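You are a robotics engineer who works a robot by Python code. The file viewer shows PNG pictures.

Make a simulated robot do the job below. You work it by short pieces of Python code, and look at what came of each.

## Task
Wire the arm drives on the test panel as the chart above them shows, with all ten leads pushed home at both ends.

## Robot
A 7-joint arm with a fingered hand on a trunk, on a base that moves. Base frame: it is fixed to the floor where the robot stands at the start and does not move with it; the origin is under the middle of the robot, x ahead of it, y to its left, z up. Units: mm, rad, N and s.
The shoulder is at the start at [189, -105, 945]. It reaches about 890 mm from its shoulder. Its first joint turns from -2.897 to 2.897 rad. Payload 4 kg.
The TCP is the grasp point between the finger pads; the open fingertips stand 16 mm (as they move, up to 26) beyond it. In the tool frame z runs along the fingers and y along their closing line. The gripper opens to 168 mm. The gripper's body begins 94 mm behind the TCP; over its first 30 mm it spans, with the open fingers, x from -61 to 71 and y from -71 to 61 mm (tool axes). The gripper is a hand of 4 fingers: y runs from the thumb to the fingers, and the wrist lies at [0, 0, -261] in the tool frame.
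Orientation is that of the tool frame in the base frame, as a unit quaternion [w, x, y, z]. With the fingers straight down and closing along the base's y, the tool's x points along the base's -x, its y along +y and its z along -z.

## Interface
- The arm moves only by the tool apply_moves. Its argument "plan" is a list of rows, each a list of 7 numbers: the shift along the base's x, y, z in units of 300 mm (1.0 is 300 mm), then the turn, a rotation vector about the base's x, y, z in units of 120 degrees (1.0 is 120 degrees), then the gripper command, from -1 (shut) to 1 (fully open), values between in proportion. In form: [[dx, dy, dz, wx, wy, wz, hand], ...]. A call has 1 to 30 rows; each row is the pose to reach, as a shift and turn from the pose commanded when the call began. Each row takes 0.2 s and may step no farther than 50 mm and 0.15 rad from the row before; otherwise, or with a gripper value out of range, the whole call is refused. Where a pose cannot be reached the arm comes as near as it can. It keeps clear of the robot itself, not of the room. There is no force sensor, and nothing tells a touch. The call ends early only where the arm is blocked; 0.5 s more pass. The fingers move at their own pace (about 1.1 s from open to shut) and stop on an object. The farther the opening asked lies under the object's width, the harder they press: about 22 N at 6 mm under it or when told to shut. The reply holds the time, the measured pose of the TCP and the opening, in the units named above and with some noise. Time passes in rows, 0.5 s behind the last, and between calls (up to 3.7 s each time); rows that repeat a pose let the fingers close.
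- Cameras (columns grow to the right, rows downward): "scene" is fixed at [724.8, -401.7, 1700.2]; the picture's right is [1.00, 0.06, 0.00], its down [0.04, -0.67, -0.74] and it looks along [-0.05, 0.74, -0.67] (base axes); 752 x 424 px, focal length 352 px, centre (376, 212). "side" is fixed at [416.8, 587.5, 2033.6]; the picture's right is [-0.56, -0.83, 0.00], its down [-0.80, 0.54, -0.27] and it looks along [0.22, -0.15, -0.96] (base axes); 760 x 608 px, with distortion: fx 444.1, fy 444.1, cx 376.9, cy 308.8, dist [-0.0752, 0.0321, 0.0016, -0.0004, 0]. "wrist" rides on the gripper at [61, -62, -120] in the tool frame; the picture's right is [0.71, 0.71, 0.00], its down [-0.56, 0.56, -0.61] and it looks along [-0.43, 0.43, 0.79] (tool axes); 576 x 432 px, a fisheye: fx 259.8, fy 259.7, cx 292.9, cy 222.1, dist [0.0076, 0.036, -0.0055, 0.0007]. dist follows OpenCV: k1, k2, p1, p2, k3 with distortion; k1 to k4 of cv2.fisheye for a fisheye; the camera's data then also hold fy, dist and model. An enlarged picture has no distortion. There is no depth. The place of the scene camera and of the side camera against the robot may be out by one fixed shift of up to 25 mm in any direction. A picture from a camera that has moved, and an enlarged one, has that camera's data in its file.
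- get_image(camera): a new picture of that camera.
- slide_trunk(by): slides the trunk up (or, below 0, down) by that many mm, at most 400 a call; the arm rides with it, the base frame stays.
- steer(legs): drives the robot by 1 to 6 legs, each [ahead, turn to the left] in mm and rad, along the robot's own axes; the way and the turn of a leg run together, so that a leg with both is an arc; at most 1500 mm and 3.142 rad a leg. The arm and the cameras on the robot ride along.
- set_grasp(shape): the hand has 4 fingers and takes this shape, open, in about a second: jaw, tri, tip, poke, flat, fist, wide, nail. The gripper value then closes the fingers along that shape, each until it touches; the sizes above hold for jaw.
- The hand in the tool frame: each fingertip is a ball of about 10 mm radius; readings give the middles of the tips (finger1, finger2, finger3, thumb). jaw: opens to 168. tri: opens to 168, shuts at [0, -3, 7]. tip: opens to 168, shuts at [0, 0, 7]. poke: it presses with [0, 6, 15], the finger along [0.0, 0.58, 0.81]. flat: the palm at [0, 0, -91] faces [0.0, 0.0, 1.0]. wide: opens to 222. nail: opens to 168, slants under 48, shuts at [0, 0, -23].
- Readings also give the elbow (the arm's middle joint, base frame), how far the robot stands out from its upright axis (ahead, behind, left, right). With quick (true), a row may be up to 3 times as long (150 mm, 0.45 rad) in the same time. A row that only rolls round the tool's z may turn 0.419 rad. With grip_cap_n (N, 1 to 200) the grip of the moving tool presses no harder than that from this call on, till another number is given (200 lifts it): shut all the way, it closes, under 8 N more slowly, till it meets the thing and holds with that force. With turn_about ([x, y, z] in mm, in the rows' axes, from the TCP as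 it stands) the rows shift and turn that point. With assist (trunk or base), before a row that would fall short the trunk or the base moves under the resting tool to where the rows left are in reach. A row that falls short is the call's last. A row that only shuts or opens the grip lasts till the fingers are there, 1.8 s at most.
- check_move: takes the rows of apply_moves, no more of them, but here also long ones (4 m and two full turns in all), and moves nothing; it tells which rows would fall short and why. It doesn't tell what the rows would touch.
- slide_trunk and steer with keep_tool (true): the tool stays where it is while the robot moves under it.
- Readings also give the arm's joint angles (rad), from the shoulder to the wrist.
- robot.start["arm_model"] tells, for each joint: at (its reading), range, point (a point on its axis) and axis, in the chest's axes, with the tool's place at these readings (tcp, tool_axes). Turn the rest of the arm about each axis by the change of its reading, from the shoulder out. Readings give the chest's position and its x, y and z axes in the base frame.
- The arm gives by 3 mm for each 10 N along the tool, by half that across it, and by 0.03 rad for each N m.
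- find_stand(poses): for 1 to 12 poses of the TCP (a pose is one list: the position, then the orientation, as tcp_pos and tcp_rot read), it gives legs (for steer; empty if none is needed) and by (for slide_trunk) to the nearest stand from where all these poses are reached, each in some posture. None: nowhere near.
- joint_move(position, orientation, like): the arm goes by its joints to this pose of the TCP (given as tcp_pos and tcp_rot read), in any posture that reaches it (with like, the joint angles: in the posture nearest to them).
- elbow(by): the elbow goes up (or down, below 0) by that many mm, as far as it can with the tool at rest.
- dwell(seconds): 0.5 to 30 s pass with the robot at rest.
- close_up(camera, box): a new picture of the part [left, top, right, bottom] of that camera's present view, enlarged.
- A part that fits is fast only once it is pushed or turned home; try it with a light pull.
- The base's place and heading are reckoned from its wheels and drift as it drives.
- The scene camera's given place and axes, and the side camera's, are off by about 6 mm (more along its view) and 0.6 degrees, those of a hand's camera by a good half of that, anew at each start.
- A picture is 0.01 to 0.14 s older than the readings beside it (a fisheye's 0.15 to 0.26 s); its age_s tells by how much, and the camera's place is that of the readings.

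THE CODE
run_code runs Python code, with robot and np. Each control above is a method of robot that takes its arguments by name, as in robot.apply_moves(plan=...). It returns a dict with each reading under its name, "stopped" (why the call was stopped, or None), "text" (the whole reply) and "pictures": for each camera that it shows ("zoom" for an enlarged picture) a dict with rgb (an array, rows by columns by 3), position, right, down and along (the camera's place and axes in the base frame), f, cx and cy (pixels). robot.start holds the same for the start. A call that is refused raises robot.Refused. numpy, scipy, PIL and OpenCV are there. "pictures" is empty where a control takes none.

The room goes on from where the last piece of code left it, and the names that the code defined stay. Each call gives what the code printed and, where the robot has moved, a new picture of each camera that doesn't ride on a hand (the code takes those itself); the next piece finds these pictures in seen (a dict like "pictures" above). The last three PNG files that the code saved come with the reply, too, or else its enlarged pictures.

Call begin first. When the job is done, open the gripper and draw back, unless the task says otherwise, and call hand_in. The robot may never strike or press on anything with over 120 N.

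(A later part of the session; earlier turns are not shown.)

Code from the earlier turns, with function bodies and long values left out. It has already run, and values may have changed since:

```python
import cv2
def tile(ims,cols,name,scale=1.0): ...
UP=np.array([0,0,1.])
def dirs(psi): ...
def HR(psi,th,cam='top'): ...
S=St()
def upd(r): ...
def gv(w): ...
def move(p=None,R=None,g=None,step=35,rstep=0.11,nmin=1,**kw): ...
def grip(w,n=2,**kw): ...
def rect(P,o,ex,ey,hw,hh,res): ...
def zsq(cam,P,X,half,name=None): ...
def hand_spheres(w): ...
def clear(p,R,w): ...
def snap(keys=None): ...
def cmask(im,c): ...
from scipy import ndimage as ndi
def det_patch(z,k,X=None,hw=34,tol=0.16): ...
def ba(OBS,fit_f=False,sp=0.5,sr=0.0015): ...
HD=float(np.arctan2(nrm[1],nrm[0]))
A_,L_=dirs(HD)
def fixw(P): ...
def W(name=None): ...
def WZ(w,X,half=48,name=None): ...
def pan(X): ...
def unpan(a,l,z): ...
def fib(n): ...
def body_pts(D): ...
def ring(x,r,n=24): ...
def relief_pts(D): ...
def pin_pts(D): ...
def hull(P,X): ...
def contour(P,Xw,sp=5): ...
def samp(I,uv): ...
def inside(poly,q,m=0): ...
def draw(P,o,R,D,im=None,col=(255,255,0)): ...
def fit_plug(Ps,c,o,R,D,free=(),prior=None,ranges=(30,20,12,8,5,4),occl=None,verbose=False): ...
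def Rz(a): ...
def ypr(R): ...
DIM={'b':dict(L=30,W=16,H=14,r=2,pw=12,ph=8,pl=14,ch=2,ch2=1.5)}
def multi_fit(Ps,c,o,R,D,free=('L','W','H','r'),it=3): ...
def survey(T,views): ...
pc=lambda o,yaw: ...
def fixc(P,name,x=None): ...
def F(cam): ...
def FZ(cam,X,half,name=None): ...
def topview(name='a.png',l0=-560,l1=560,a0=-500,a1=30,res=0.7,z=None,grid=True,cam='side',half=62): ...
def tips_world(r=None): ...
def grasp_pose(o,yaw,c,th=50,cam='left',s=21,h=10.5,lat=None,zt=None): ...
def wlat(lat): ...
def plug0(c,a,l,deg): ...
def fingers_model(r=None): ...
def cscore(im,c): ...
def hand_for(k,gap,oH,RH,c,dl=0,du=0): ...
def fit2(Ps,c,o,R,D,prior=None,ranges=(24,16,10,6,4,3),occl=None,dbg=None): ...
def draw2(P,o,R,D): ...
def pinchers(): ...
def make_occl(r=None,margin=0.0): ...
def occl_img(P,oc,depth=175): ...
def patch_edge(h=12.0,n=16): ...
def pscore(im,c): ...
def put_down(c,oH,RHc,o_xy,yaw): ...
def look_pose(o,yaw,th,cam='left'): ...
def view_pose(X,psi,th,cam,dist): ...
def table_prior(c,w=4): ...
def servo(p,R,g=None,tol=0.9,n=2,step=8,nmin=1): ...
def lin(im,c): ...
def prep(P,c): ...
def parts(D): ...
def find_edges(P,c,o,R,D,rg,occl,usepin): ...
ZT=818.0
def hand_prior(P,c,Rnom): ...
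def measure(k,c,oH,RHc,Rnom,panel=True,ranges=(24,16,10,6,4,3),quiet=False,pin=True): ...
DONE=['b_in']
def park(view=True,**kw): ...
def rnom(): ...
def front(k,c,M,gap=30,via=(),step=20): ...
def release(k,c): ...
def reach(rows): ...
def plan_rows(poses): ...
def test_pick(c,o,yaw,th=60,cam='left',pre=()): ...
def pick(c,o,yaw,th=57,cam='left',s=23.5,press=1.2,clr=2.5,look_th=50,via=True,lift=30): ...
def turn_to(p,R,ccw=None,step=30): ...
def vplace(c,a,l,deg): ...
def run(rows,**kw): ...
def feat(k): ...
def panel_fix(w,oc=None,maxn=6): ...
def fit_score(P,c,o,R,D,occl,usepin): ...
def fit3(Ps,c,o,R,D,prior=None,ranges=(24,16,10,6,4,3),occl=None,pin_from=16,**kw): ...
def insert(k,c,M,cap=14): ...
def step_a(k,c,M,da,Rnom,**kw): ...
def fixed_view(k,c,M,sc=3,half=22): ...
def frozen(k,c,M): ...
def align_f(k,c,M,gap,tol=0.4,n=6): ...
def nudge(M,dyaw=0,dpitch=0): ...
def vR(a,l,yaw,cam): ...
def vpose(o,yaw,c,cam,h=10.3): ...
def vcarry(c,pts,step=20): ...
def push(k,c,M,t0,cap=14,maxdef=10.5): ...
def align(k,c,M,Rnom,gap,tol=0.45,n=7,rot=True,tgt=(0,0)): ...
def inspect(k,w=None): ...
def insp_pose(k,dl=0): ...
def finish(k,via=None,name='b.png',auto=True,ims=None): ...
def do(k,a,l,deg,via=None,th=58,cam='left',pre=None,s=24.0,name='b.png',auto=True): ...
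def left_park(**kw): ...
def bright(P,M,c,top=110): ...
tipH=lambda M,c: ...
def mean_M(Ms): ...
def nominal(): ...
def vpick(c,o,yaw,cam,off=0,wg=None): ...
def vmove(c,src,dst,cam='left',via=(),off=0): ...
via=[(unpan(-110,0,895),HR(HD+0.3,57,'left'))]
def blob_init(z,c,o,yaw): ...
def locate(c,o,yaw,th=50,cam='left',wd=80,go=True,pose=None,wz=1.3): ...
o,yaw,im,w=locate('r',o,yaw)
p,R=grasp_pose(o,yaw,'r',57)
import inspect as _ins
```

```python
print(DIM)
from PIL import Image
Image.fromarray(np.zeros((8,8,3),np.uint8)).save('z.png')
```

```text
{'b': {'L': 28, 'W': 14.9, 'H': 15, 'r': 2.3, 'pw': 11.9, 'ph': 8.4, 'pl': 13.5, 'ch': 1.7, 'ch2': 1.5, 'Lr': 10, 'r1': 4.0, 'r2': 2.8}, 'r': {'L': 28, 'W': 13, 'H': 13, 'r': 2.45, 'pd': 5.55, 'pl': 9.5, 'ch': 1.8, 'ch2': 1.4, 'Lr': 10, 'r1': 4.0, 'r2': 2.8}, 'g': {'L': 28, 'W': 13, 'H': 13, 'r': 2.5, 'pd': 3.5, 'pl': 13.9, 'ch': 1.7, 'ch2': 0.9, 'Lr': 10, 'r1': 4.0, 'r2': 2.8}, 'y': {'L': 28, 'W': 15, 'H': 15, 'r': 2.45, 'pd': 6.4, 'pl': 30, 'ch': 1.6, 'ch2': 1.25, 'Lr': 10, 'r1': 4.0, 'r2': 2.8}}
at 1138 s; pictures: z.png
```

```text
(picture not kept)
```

```python
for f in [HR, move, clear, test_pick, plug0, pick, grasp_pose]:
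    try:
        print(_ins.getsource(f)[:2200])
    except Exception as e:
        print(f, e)
o,yaw=plug0('r',-226,258,0)
print(test_pick('r',o,yaw,th=58,cam='left',pre=[(unpan(-286,258,960),HR(HD,35,'left'))]))
Image.fromarray(np.zeros((8,8,3),np.uint8)).save('z.png')
```

```text
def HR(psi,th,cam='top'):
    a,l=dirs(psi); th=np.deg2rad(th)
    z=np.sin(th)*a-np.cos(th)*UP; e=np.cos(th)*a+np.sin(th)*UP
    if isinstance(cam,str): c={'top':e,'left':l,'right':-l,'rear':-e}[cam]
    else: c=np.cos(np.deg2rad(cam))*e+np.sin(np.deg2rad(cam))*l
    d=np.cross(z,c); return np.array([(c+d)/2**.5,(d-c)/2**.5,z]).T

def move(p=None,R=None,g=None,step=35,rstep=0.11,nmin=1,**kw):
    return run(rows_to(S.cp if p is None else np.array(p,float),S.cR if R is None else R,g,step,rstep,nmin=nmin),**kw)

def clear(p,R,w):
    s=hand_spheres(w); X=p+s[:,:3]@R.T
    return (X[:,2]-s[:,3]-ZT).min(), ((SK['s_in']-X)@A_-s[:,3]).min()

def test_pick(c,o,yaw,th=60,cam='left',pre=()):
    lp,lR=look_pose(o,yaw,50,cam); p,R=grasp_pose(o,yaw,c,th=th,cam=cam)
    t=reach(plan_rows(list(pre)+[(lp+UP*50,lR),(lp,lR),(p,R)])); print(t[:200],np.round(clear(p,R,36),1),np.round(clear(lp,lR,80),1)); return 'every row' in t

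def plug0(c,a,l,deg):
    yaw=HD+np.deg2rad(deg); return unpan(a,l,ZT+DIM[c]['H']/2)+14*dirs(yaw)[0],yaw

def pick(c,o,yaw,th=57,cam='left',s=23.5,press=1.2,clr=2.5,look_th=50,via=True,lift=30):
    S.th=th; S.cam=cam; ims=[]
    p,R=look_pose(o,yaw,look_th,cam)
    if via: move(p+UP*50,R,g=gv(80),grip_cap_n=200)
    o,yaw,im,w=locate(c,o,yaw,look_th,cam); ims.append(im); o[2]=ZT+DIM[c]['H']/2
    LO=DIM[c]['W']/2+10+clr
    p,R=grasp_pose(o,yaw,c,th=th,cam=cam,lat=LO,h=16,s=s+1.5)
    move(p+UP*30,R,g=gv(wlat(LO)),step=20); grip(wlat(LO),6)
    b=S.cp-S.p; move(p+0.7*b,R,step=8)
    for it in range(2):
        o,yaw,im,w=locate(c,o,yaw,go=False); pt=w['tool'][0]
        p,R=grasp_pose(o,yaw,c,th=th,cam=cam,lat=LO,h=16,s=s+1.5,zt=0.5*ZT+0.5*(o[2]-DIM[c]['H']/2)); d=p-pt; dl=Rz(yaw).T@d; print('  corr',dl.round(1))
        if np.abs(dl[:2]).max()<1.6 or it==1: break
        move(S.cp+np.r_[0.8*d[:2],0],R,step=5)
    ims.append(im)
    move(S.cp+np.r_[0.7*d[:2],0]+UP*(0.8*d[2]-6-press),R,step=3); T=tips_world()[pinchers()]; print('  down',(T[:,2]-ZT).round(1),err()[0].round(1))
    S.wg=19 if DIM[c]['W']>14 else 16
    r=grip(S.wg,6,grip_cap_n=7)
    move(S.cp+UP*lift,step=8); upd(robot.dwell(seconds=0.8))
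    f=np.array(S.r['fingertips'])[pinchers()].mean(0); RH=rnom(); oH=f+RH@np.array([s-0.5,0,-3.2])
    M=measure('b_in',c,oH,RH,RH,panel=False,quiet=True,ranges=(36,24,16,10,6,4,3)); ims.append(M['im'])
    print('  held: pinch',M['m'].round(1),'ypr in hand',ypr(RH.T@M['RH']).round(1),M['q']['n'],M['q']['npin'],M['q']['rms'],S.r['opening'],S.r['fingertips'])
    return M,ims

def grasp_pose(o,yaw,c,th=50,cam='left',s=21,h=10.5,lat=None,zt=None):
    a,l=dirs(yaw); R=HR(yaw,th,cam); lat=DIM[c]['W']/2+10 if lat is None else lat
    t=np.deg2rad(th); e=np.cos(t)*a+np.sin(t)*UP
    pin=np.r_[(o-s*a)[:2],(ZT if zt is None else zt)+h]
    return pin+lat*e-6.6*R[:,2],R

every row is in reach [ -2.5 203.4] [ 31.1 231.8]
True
at 1138 s; pictures: scene, side, z.png
```

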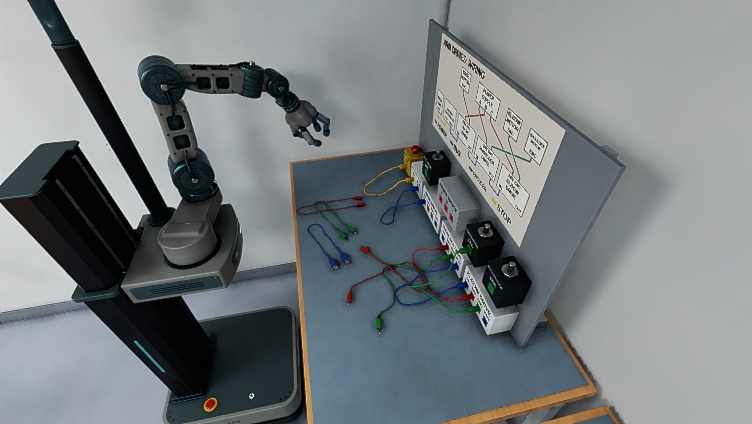

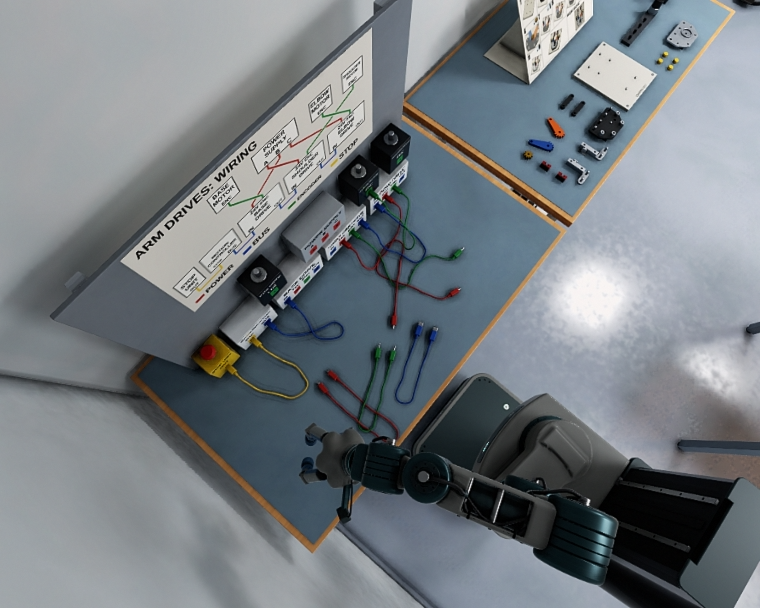

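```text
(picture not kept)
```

```python
ok=do('b_24',-226,258,0,via=[(unpan(-150,200,900),HR(HD,58,'left'))])
print(ok,DONE)
```

```text
every row is in reach [ -2.5 203.4] [ 31.1 231.8]
located [-209.6  255.   824.5] moved [ 3.1 -2.2 -0. ] [-0.   0.2 -0.1] 135 16 0.39
located [-211.8  254.6  824.8] moved [-1.9 -1.   0.3] [-0.1  0.4 -0. ] 73 0 0.26
  corr [-2.6 -2.2 -0.1]
located [-210.1  255.2  824.6] moved [ 1.4  1.1 -0.2] [-0.2  0.  -0. ] 73 0 0.18
  corr [-1.8 -0.1  0.4]
  down [11.6 12. ] [0.6 2.6 1.8]
  held: pinch [-20.7   0.    3.3] ypr in hand [-2.3 -0.3 -0.1] 42 6 0.53 22.7 [[10.7, 0.0, 2.1], [-0.1, 11.9, 2.6], [-19.2, 0.5, 6.1], [-0.1, -18.9, 5.3]]
tip [-18.8    2.69   0.19] gap 28.3 ypr [-1.   1.   0.2] pinch [-20.1   0.    3.4] n37/5 r0.15 t-c [3.1 3.  0. ] fcl 31.9 op 22.5 | pan n272 sd0.13 rms0.26
check before inserting
False ['b_in', 'mc_bus', 'mc_stop', 'stop', 'e_24', 'e_in', 's_out', 'e_enc', 'em', 's_enc', 's_24']
at 1157 s; pictures: scene, side, b.png
```

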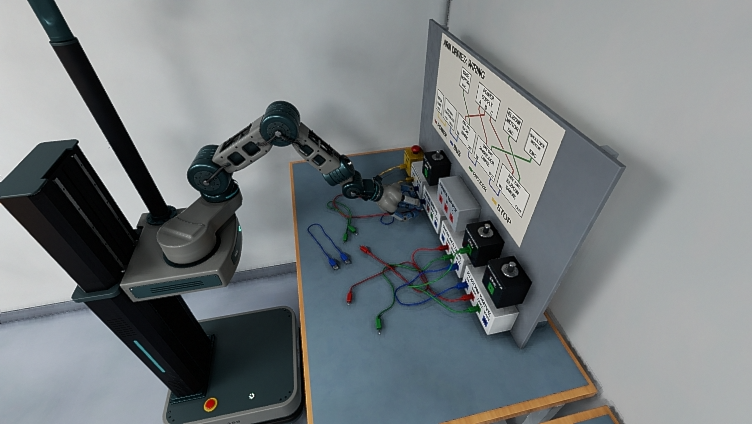

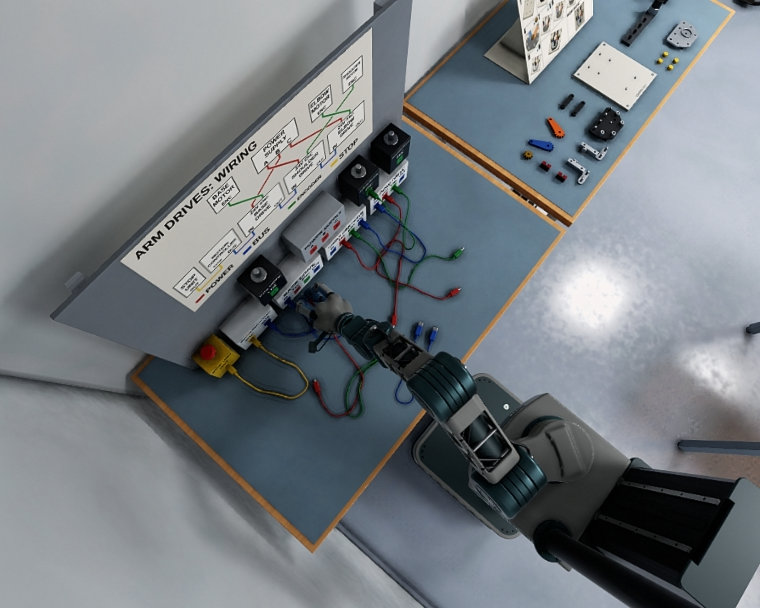

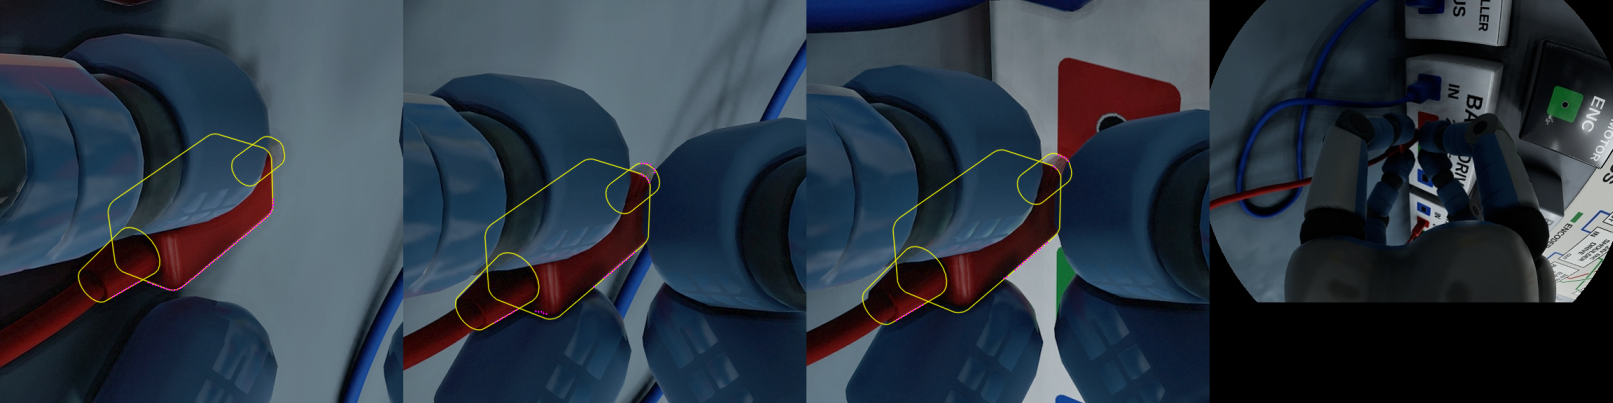

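```python
k='b_24';c='r'
M=measure(k,c,S.M['oH'],S.M['RH'],rnom()); S.M=M
Image.fromarray((np.clip((M['im']/255.)**0.6,0,1)*255).astype(np.uint8)).resize((1000,1000)).save('b.png')
```

```text
tip [-16.88   3.12   0.31] gap 26.4 ypr [-0.2  1.1  0. ] pinch [-22.    0.    3.4] n41/5 r0.36 t-c [3.1 3.  0. ] fcl 31.9 op 22.5 | pan n272 sd0.13 rms0.27
at 1157 s; pictures: b.png
```

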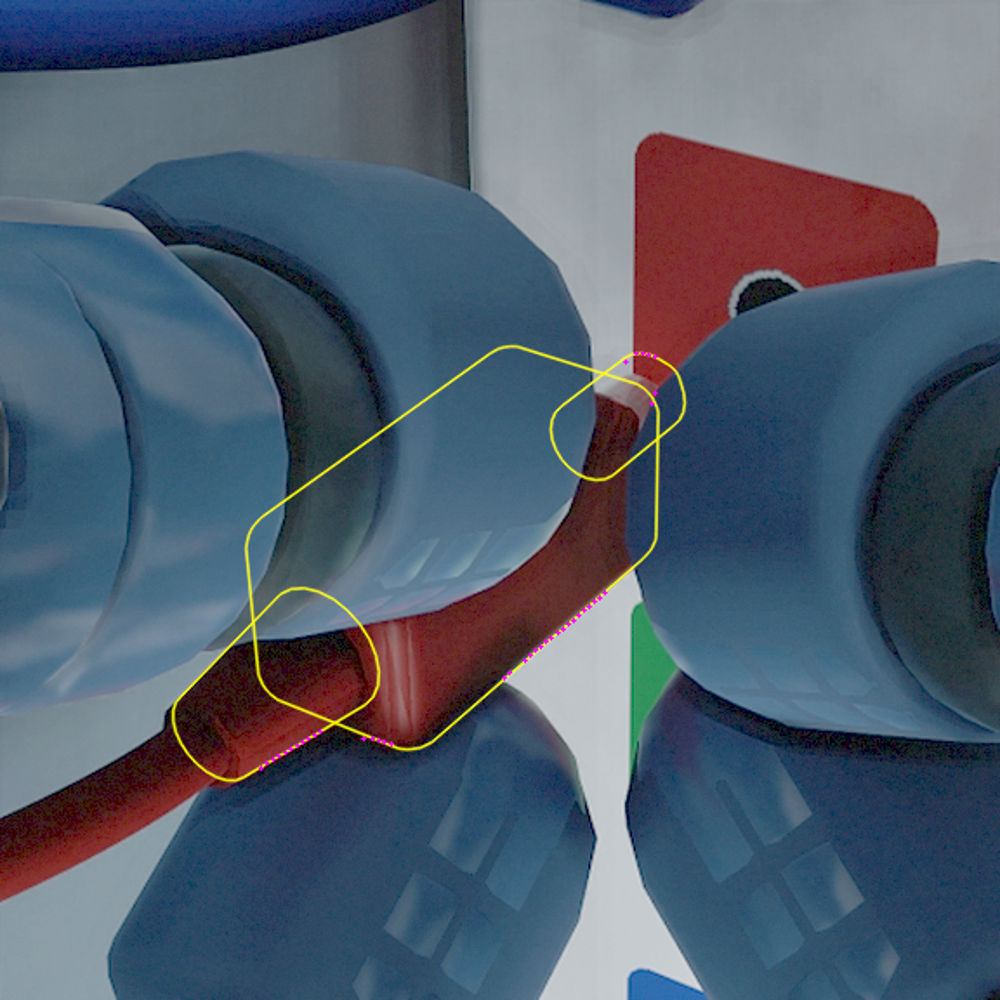

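```python
M=S.M; oH=M['oH']-M['RH'][:,0]*2.5; RH=rnom()
move(S.cp-40*A_+UP*10,step=12)
o=put_down('r',oH,RH,unpan(-105,85,0),HD+np.deg2rad(-15))
print(pan(o))
o,yaw=plug0('r',-119,89,-15)
print(test_pick('r',o,yaw,th=58,cam='left'))
M,ims=pick('r',o,yaw,th=58,cam='left',s=26.5); S.M=M
tile(ims,3,'b.png',0.9)
```

```text
[-105.   85.  825.]
every row is in reach [-2.5 91.7] [ 31.1 111.2]
True
located [-97.2  76.  824.5] moved [10.6 -6.7  0. ] [-34.2  -0.1  -0. ] 115 9 0.21
located [-96.7  74.9 825. ] moved [ 0.8 -1.   0.5] [-33.9   0.5   0.1] 88 13 0.26
  corr [ 0.1 -2.4  0.1]
located [-95.   74.2 825.1] moved [ 1.9 -0.1  0.1] [-33.5   0.7  -0. ] 89 12 0.32
  corr [-0.  -1.2 -0.4]
  down [11.4 11.7] [0.8 0.3 3.6]
  held: pinch [-23.8  -0.    3.9] ypr in hand [-1.7 -0.3  1.3] 57 10 0.41 20.9 [[13.8, -0.4, 4.2], [0.9, 15.0, 5.2], [-19.9, 0.4, 5.6], [-0.2, -18.5, 5.6]]
at 1176 s; pictures: scene, side, b.png
```

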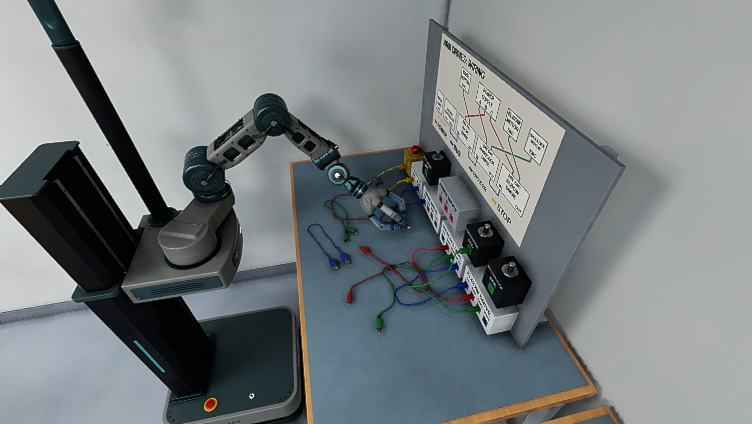

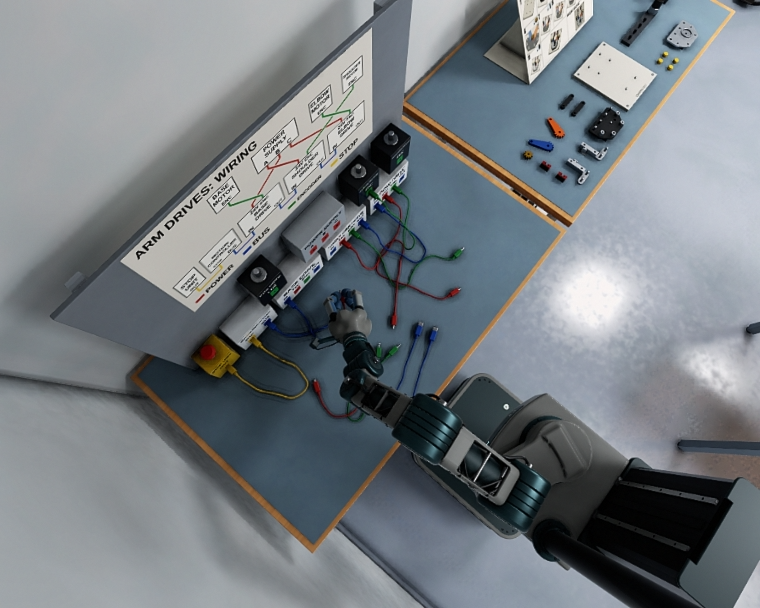

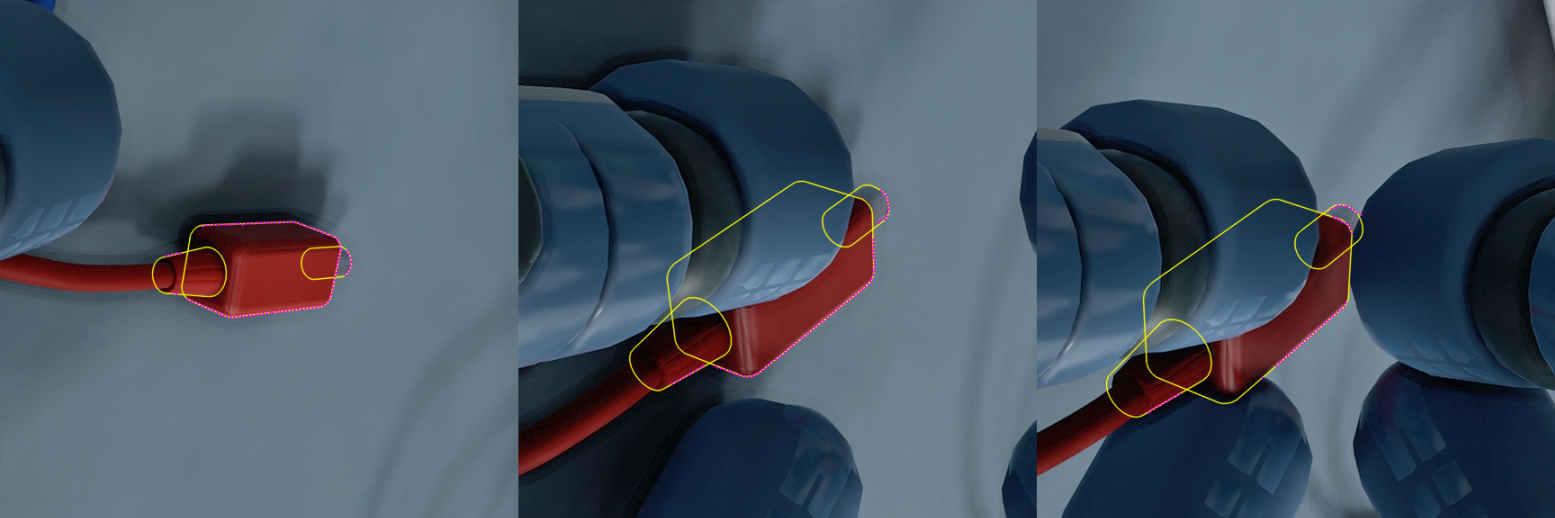

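```python
ok=finish('b_24',via=[(unpan(-90,130,895),HR(HD,58,'left'))])
print(ok,DONE)
```

```text
tip [-15.05   3.8   -0.08] gap 24.6 ypr [-0.3  0.4  0.5] pinch [-23.2  -0.    4. ] n53/10 r0.31 t-c [3.1 3.7 1. ] fcl 28.3 op 20.1 | pan n274 sd0.14 rms0.32
aligned [-8.2 -0.4 -0.3] ypr [-0.1  0.8  0.7] pinch [-22.8  -0.    4. ] 50 10 0.32 it 1
aligned [-3.  -0.3 -0.2] ypr [-0.2  0.6  0.7] pinch [-23.  -0.   4.] 48 10 0.33 it 1
[gap 8.0 df 0.5 s -25.1 fc 14] [gap 6.1 df 1.2 s -24.8 fc 11] [gap 5.9 df 3.0 s -24.0 fc 14] [gap 5.8 df 4.4 s -22.6 fc 12] [gap 5.2 df 5.6 s -22.5 fc 12] [gap 1.7 df 4.4 s -22.7 fc 8] [gap 1.5 df 6.0 s -22.5 fc 10] [gap 1.2 df 7.6 s -22.3 fc 8] [gap 1.2 df -0.8 s -23.3 fc 8] 
  pull 0.8 gap 1.2 -> 1.2
b_24 True
True ['b_in', 'mc_bus', 'mc_stop', 'stop', 'e_24', 'e_in', 's_out', 'e_enc', 'em', 's_enc', 's_24', 'b_24']
at 1200 s; pictures: scene, side, b.png
```

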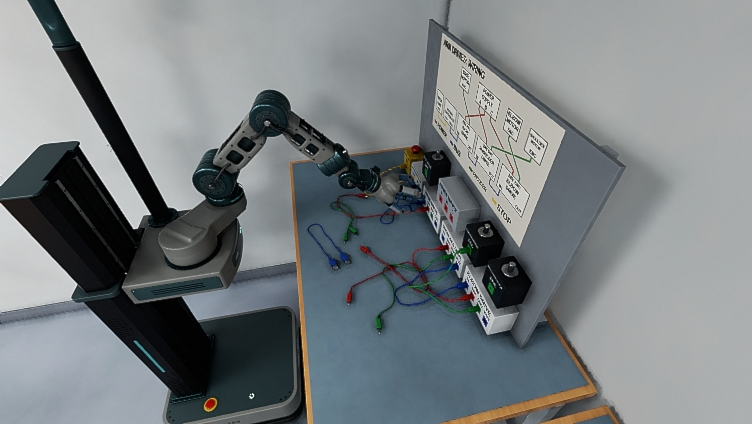

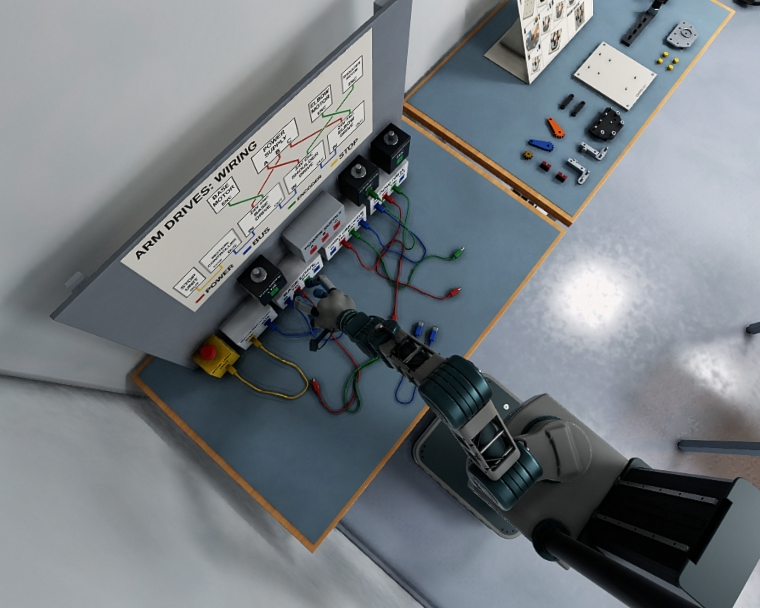

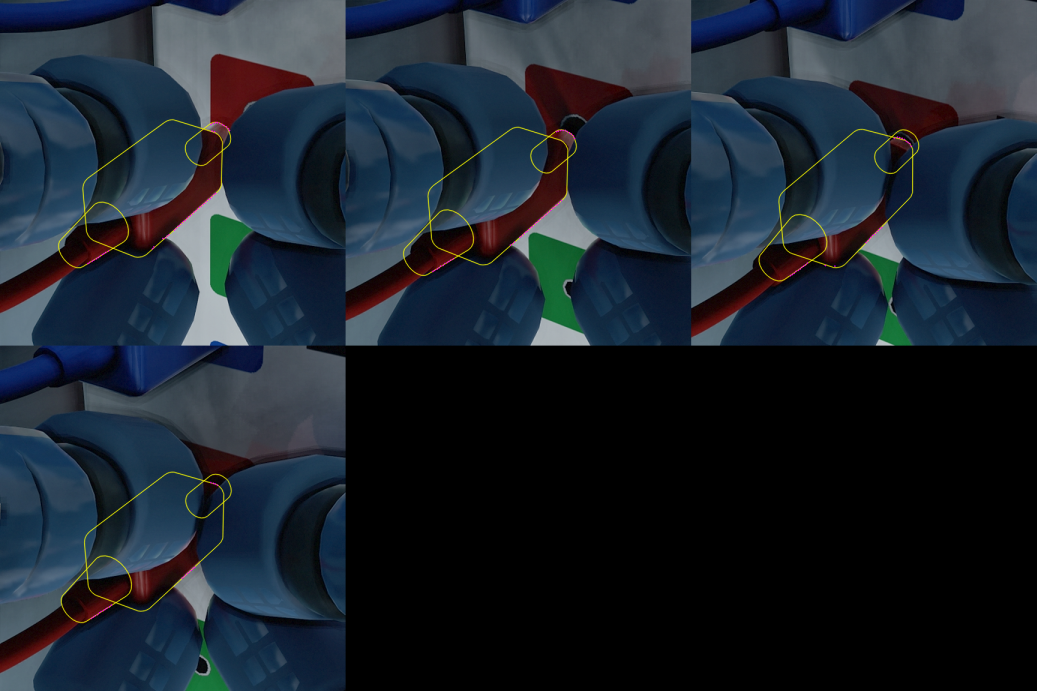

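```python
park(l0=-200,l1=500,res=0.5)
```

```text
at 1205 s; pictures: scene, side, a.png
```

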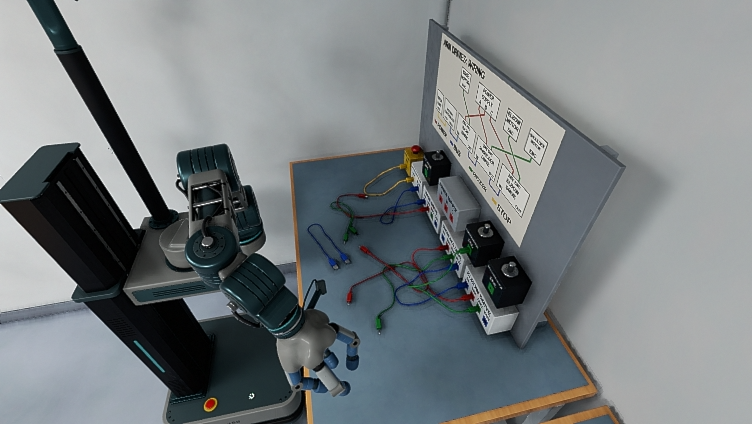

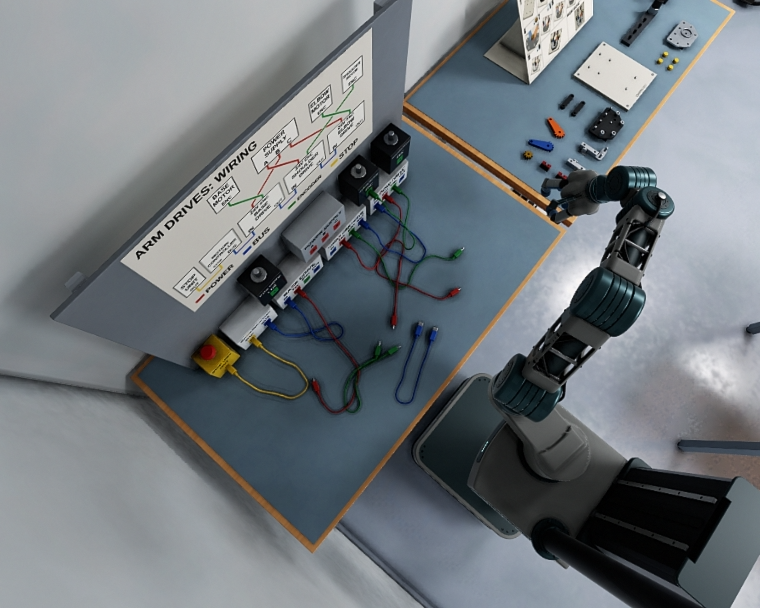

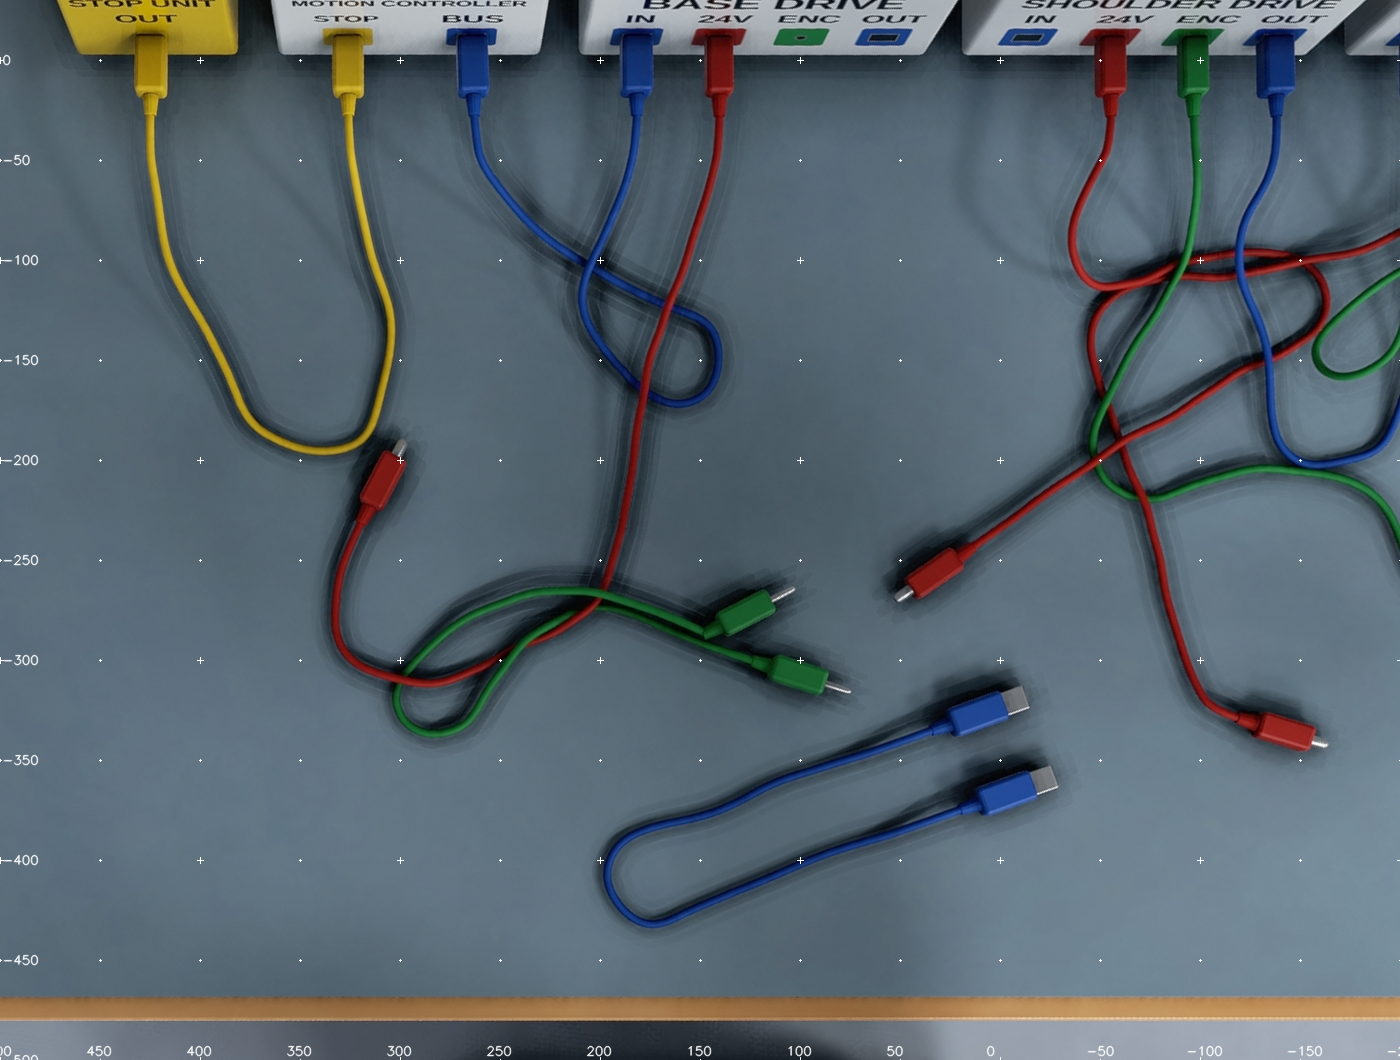

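```python
o=unpan(-285,235,ZT+5)
P=FZ('side',o,30); im1=rect(P,o,-L_,-A_,110,70,0.15)
P2=FZ('scene',o,30); 
g=lambda im:(np.clip((im/255.)**0.6,0,1)*255).astype(np.uint8)
Image.fromarray(g(im1)).save('a.png'); Image.fromarray(g(P2['rgb'])).save('b.png')
```

```text
at 1205 s; pictures: a.png, b.png
```

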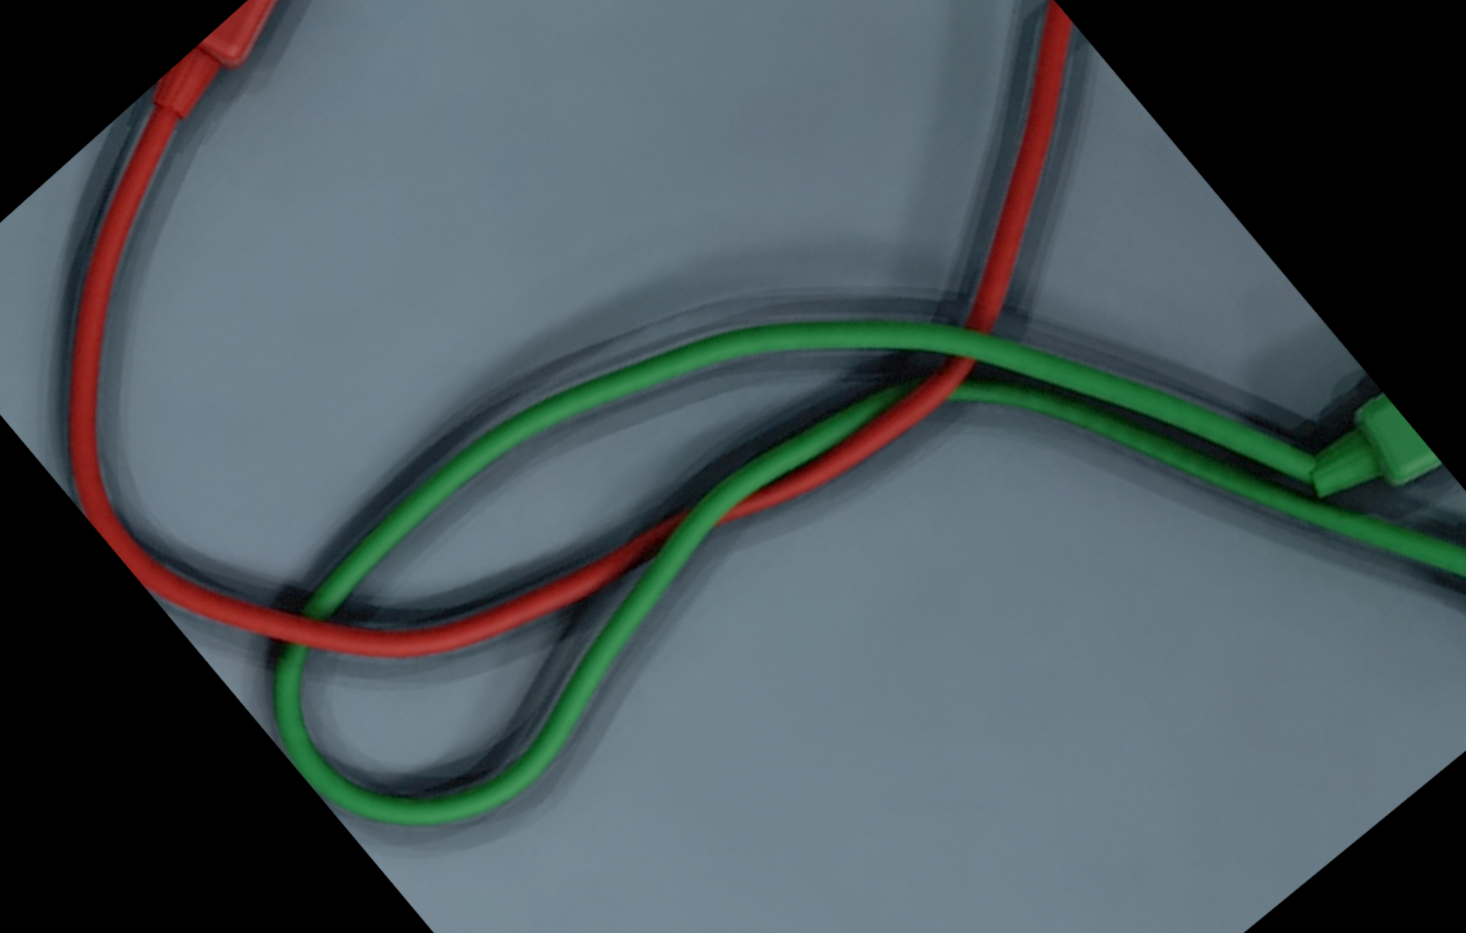

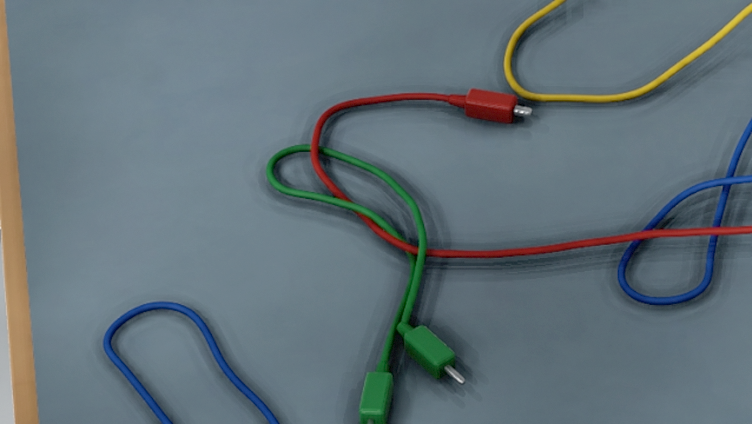

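```python
c='r'; o,yaw=plug0(c,-210,308,-27)
pre=[(unpan(-380,-100,1030),HR(HD-0.3,30,'left')),(unpan(-280,320,960),HR(HD-0.3,35,'left'))]
print(test_pick(c,o,yaw,th=58,cam='left',pre=pre))
lp,lR=look_pose(o,yaw,50,'left'); p,R=grasp_pose(o,yaw,c,th=58,cam='left')
o2,yaw2=plug0(c,-385,392,85); p2,R2=grasp_pose(o2,yaw2,c,th=58,cam='left')
o1,yaw1=plug0(c,-275,390,35); p1,R1=grasp_pose(o1,yaw1,c,th=58,cam='left')
print(reach(plan_rows(pre+[(lp,lR),(p,R),(p1+UP*30,R1),(p2+UP*25,R2),(p2,R2)]))[:300])
Image.fromarray(np.zeros((8,8,3),np.uint8)).save('z.png')
```

```text
every row is in reach [ -2.5 179.8] [ 31.1 191.2]
True
every row is in reach
at 1205 s; pictures: scene, side, z.png
```

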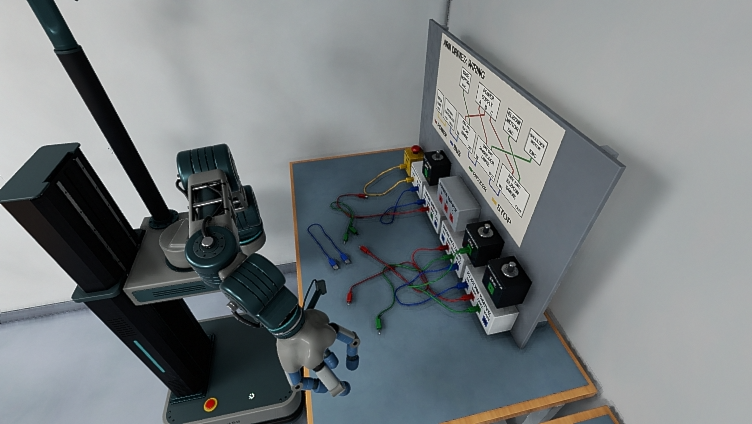

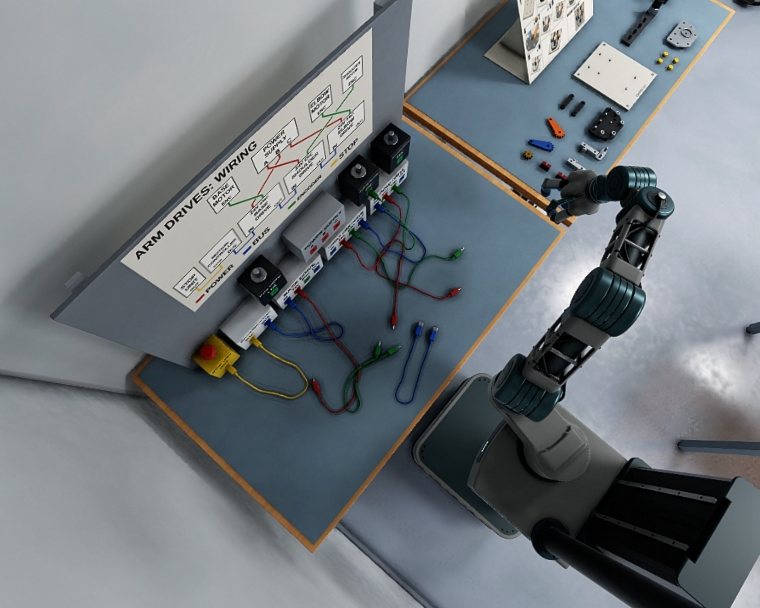

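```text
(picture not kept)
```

```python
for v in pre: move(*v,g=gv(60),grip_cap_n=200)
M,ims=pick(c,o,yaw,th=58,cam='left',s=24); S.M=M
move(p1+UP*25,R1,step=20,rstep=0.08)
o2,yaw2=plug0(c,-380,392,85)
put_down(c,M['oH'],rnom(),o2,yaw2)
move(S.cp+UP*100,step=30)
move(unpan(-330,60,1020),HR(HD-1.0,0,'left'),g=gv(60))
topview('a.png',l0=50,l1=600,a0=-500,a1=-50,res=0.5)
tile(ims,3,'b.png',0.6)
```

```text
located [-195.6  298.8  824.4] moved [ 2.6 -2.2 -0.1] [-27.2   0.4  -0.1] 140 16 0.45
located [-195.8  299.8  824.9] moved [-0.5  0.9  0.4] [-27.2   0.6  -0.1] 69 0 0.31
  corr [-2.7 -2.7 -0.4]
located [-196.9  298.5  824.8] moved [-0.7 -1.5 -0.2] [-27.6   0.3  -0.1] 71 0 0.26
  corr [-1.3 -0.5 -0.2]
  down [12.5 11.6] [2.5 1.4 2.9]
  held: pinch [-20.8   0.1   2.9] ypr in hand [ 2.  -0.9  0.1] 64 16 0.45 22.4 [[12.3, -0.1, 2.9], [-0.2, 9.0, 1.5], [-18.7, 0.4, 6.3], [0.7, -20.0, 5.9]]
at 1241 s; pictures: scene, side, a.png, b.png
```

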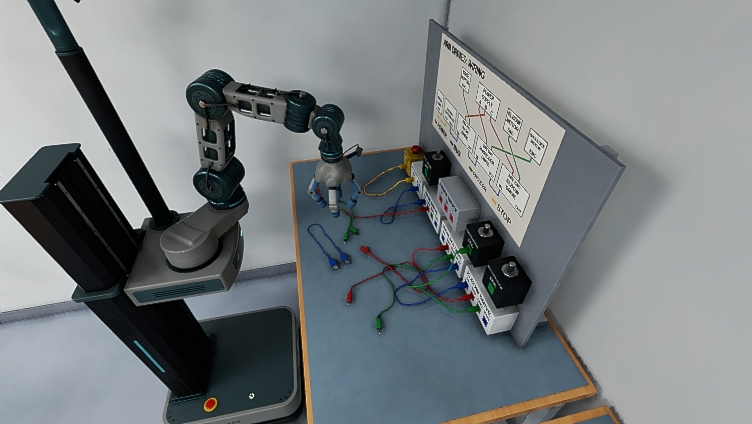

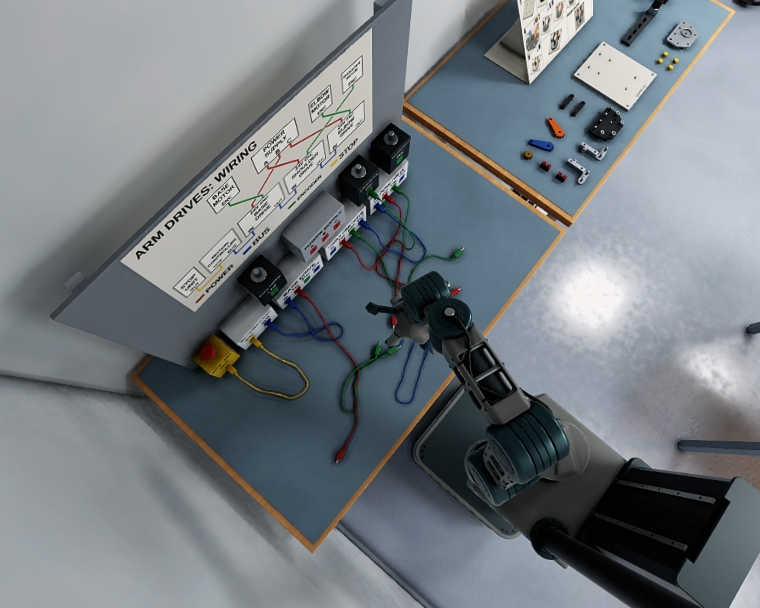

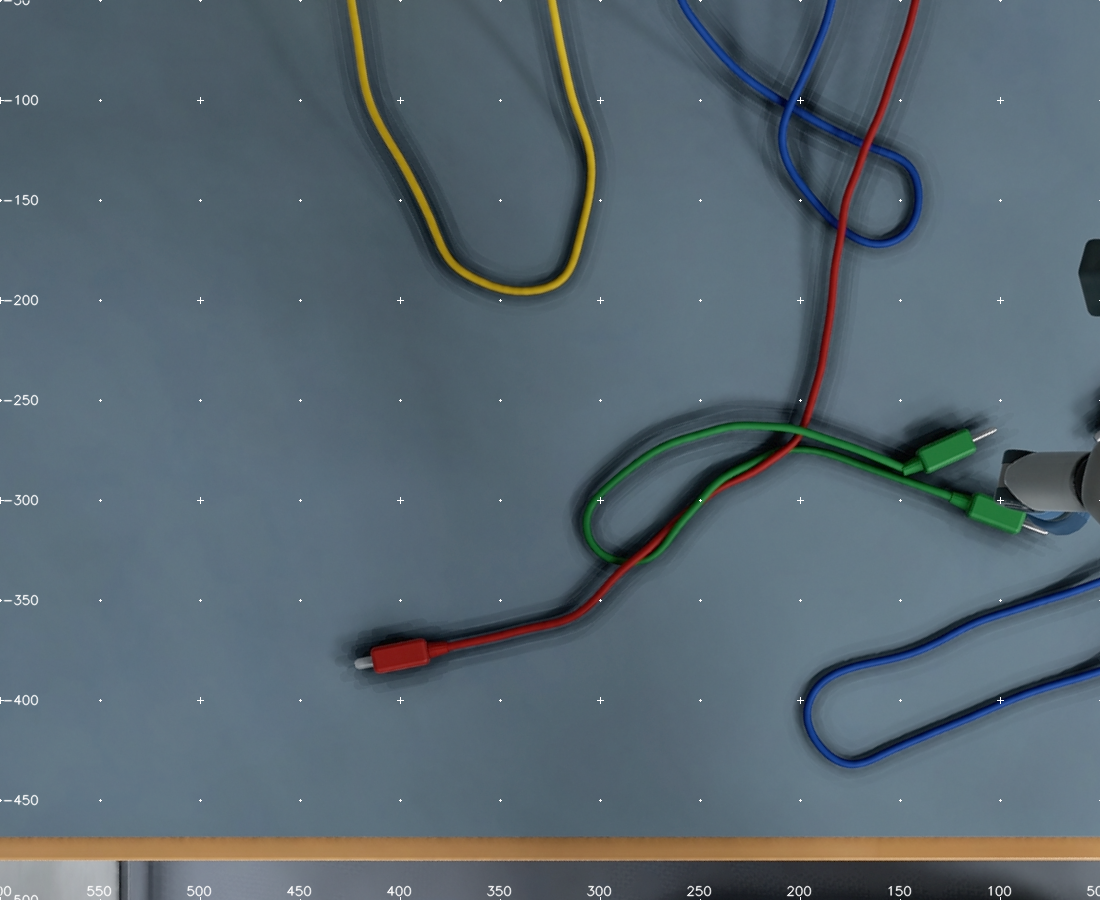

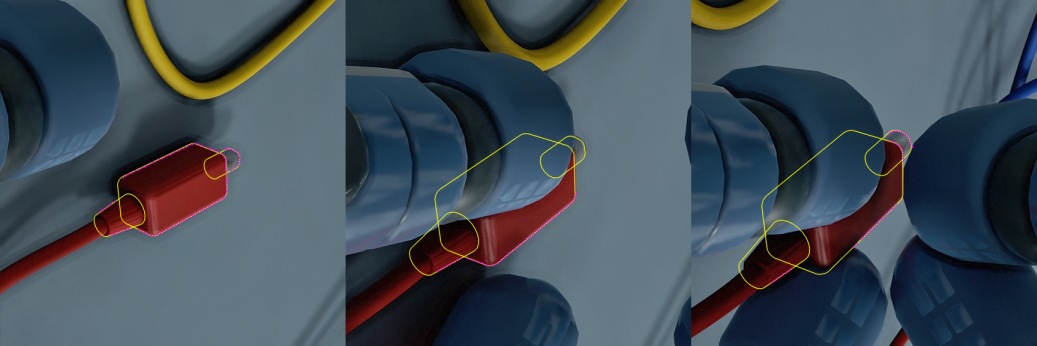

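```python
def vpick2(c,o,yaw,cam,off=21,off0=36,wg=None):
    p,R=vpose(o,yaw,c,cam); cd=R@np.array([1,-1,0])/2**.5
    move(p+UP*110+cd*20,R,g=gv(70),grip_cap_n=200)
    o,yaw,im,w=locate(c,o,yaw,wd=70,pose=(p+UP*45+cd*25,R))
    p,R=vpose(o+off*dirs(yaw)[0],yaw,c,cam); p0,_=vpose(o+off0*dirs(yaw)[0],yaw,c,cam); LO=DIM[c]['W']/2+13
    move(p0+UP*30,R,g=gv(wlat(LO)),step=20); grip(wlat(LO),5); b=0.7*(S.cp-S.p)
    move(p0+b+UP*1.5,R,step=6); move(p+b+UP*0.5,R,step=4); r=grip(wg or (19 if DIM[c]['W']>14 else 17),6,grip_cap_n=6)
    move(S.cp+UP*15,step=8); upd(robot.dwell(seconds=0.5)); S.vb=b; S.vcam=cam; S.vyaw=yaw
    w=W(); z=WZ(w,S.p+S.R[:,2]*8,70); print('  vheld',S.r['opening'],S.r['fingertips'])
    return [im,(np.clip((z['rgb']/255.)**0.65,0,1)*255).astype(np.uint8)]
c='g'; o,yaw=plug0(c,-276,127,-63)
ims=vpick2(c,o,yaw,'left')
tile(ims,2,'b.png',0.9); print(np.rad2deg(S.vyaw-HD))
```

```text
located [-271.5  113.3  824.9] moved [-1.4 -1.7  0.4] [-65.7  -0.1   0.2] 150 48 0.44
  vheld 20.5 [[12.6, 0.2, 3.1], [-0.2, 13.7, 5.0], [-20.8, 0.7, 5.0], [0.2, -18.3, 5.4]]
-65.67978182718755
at 1252 s; pictures: scene, side, b.png
```

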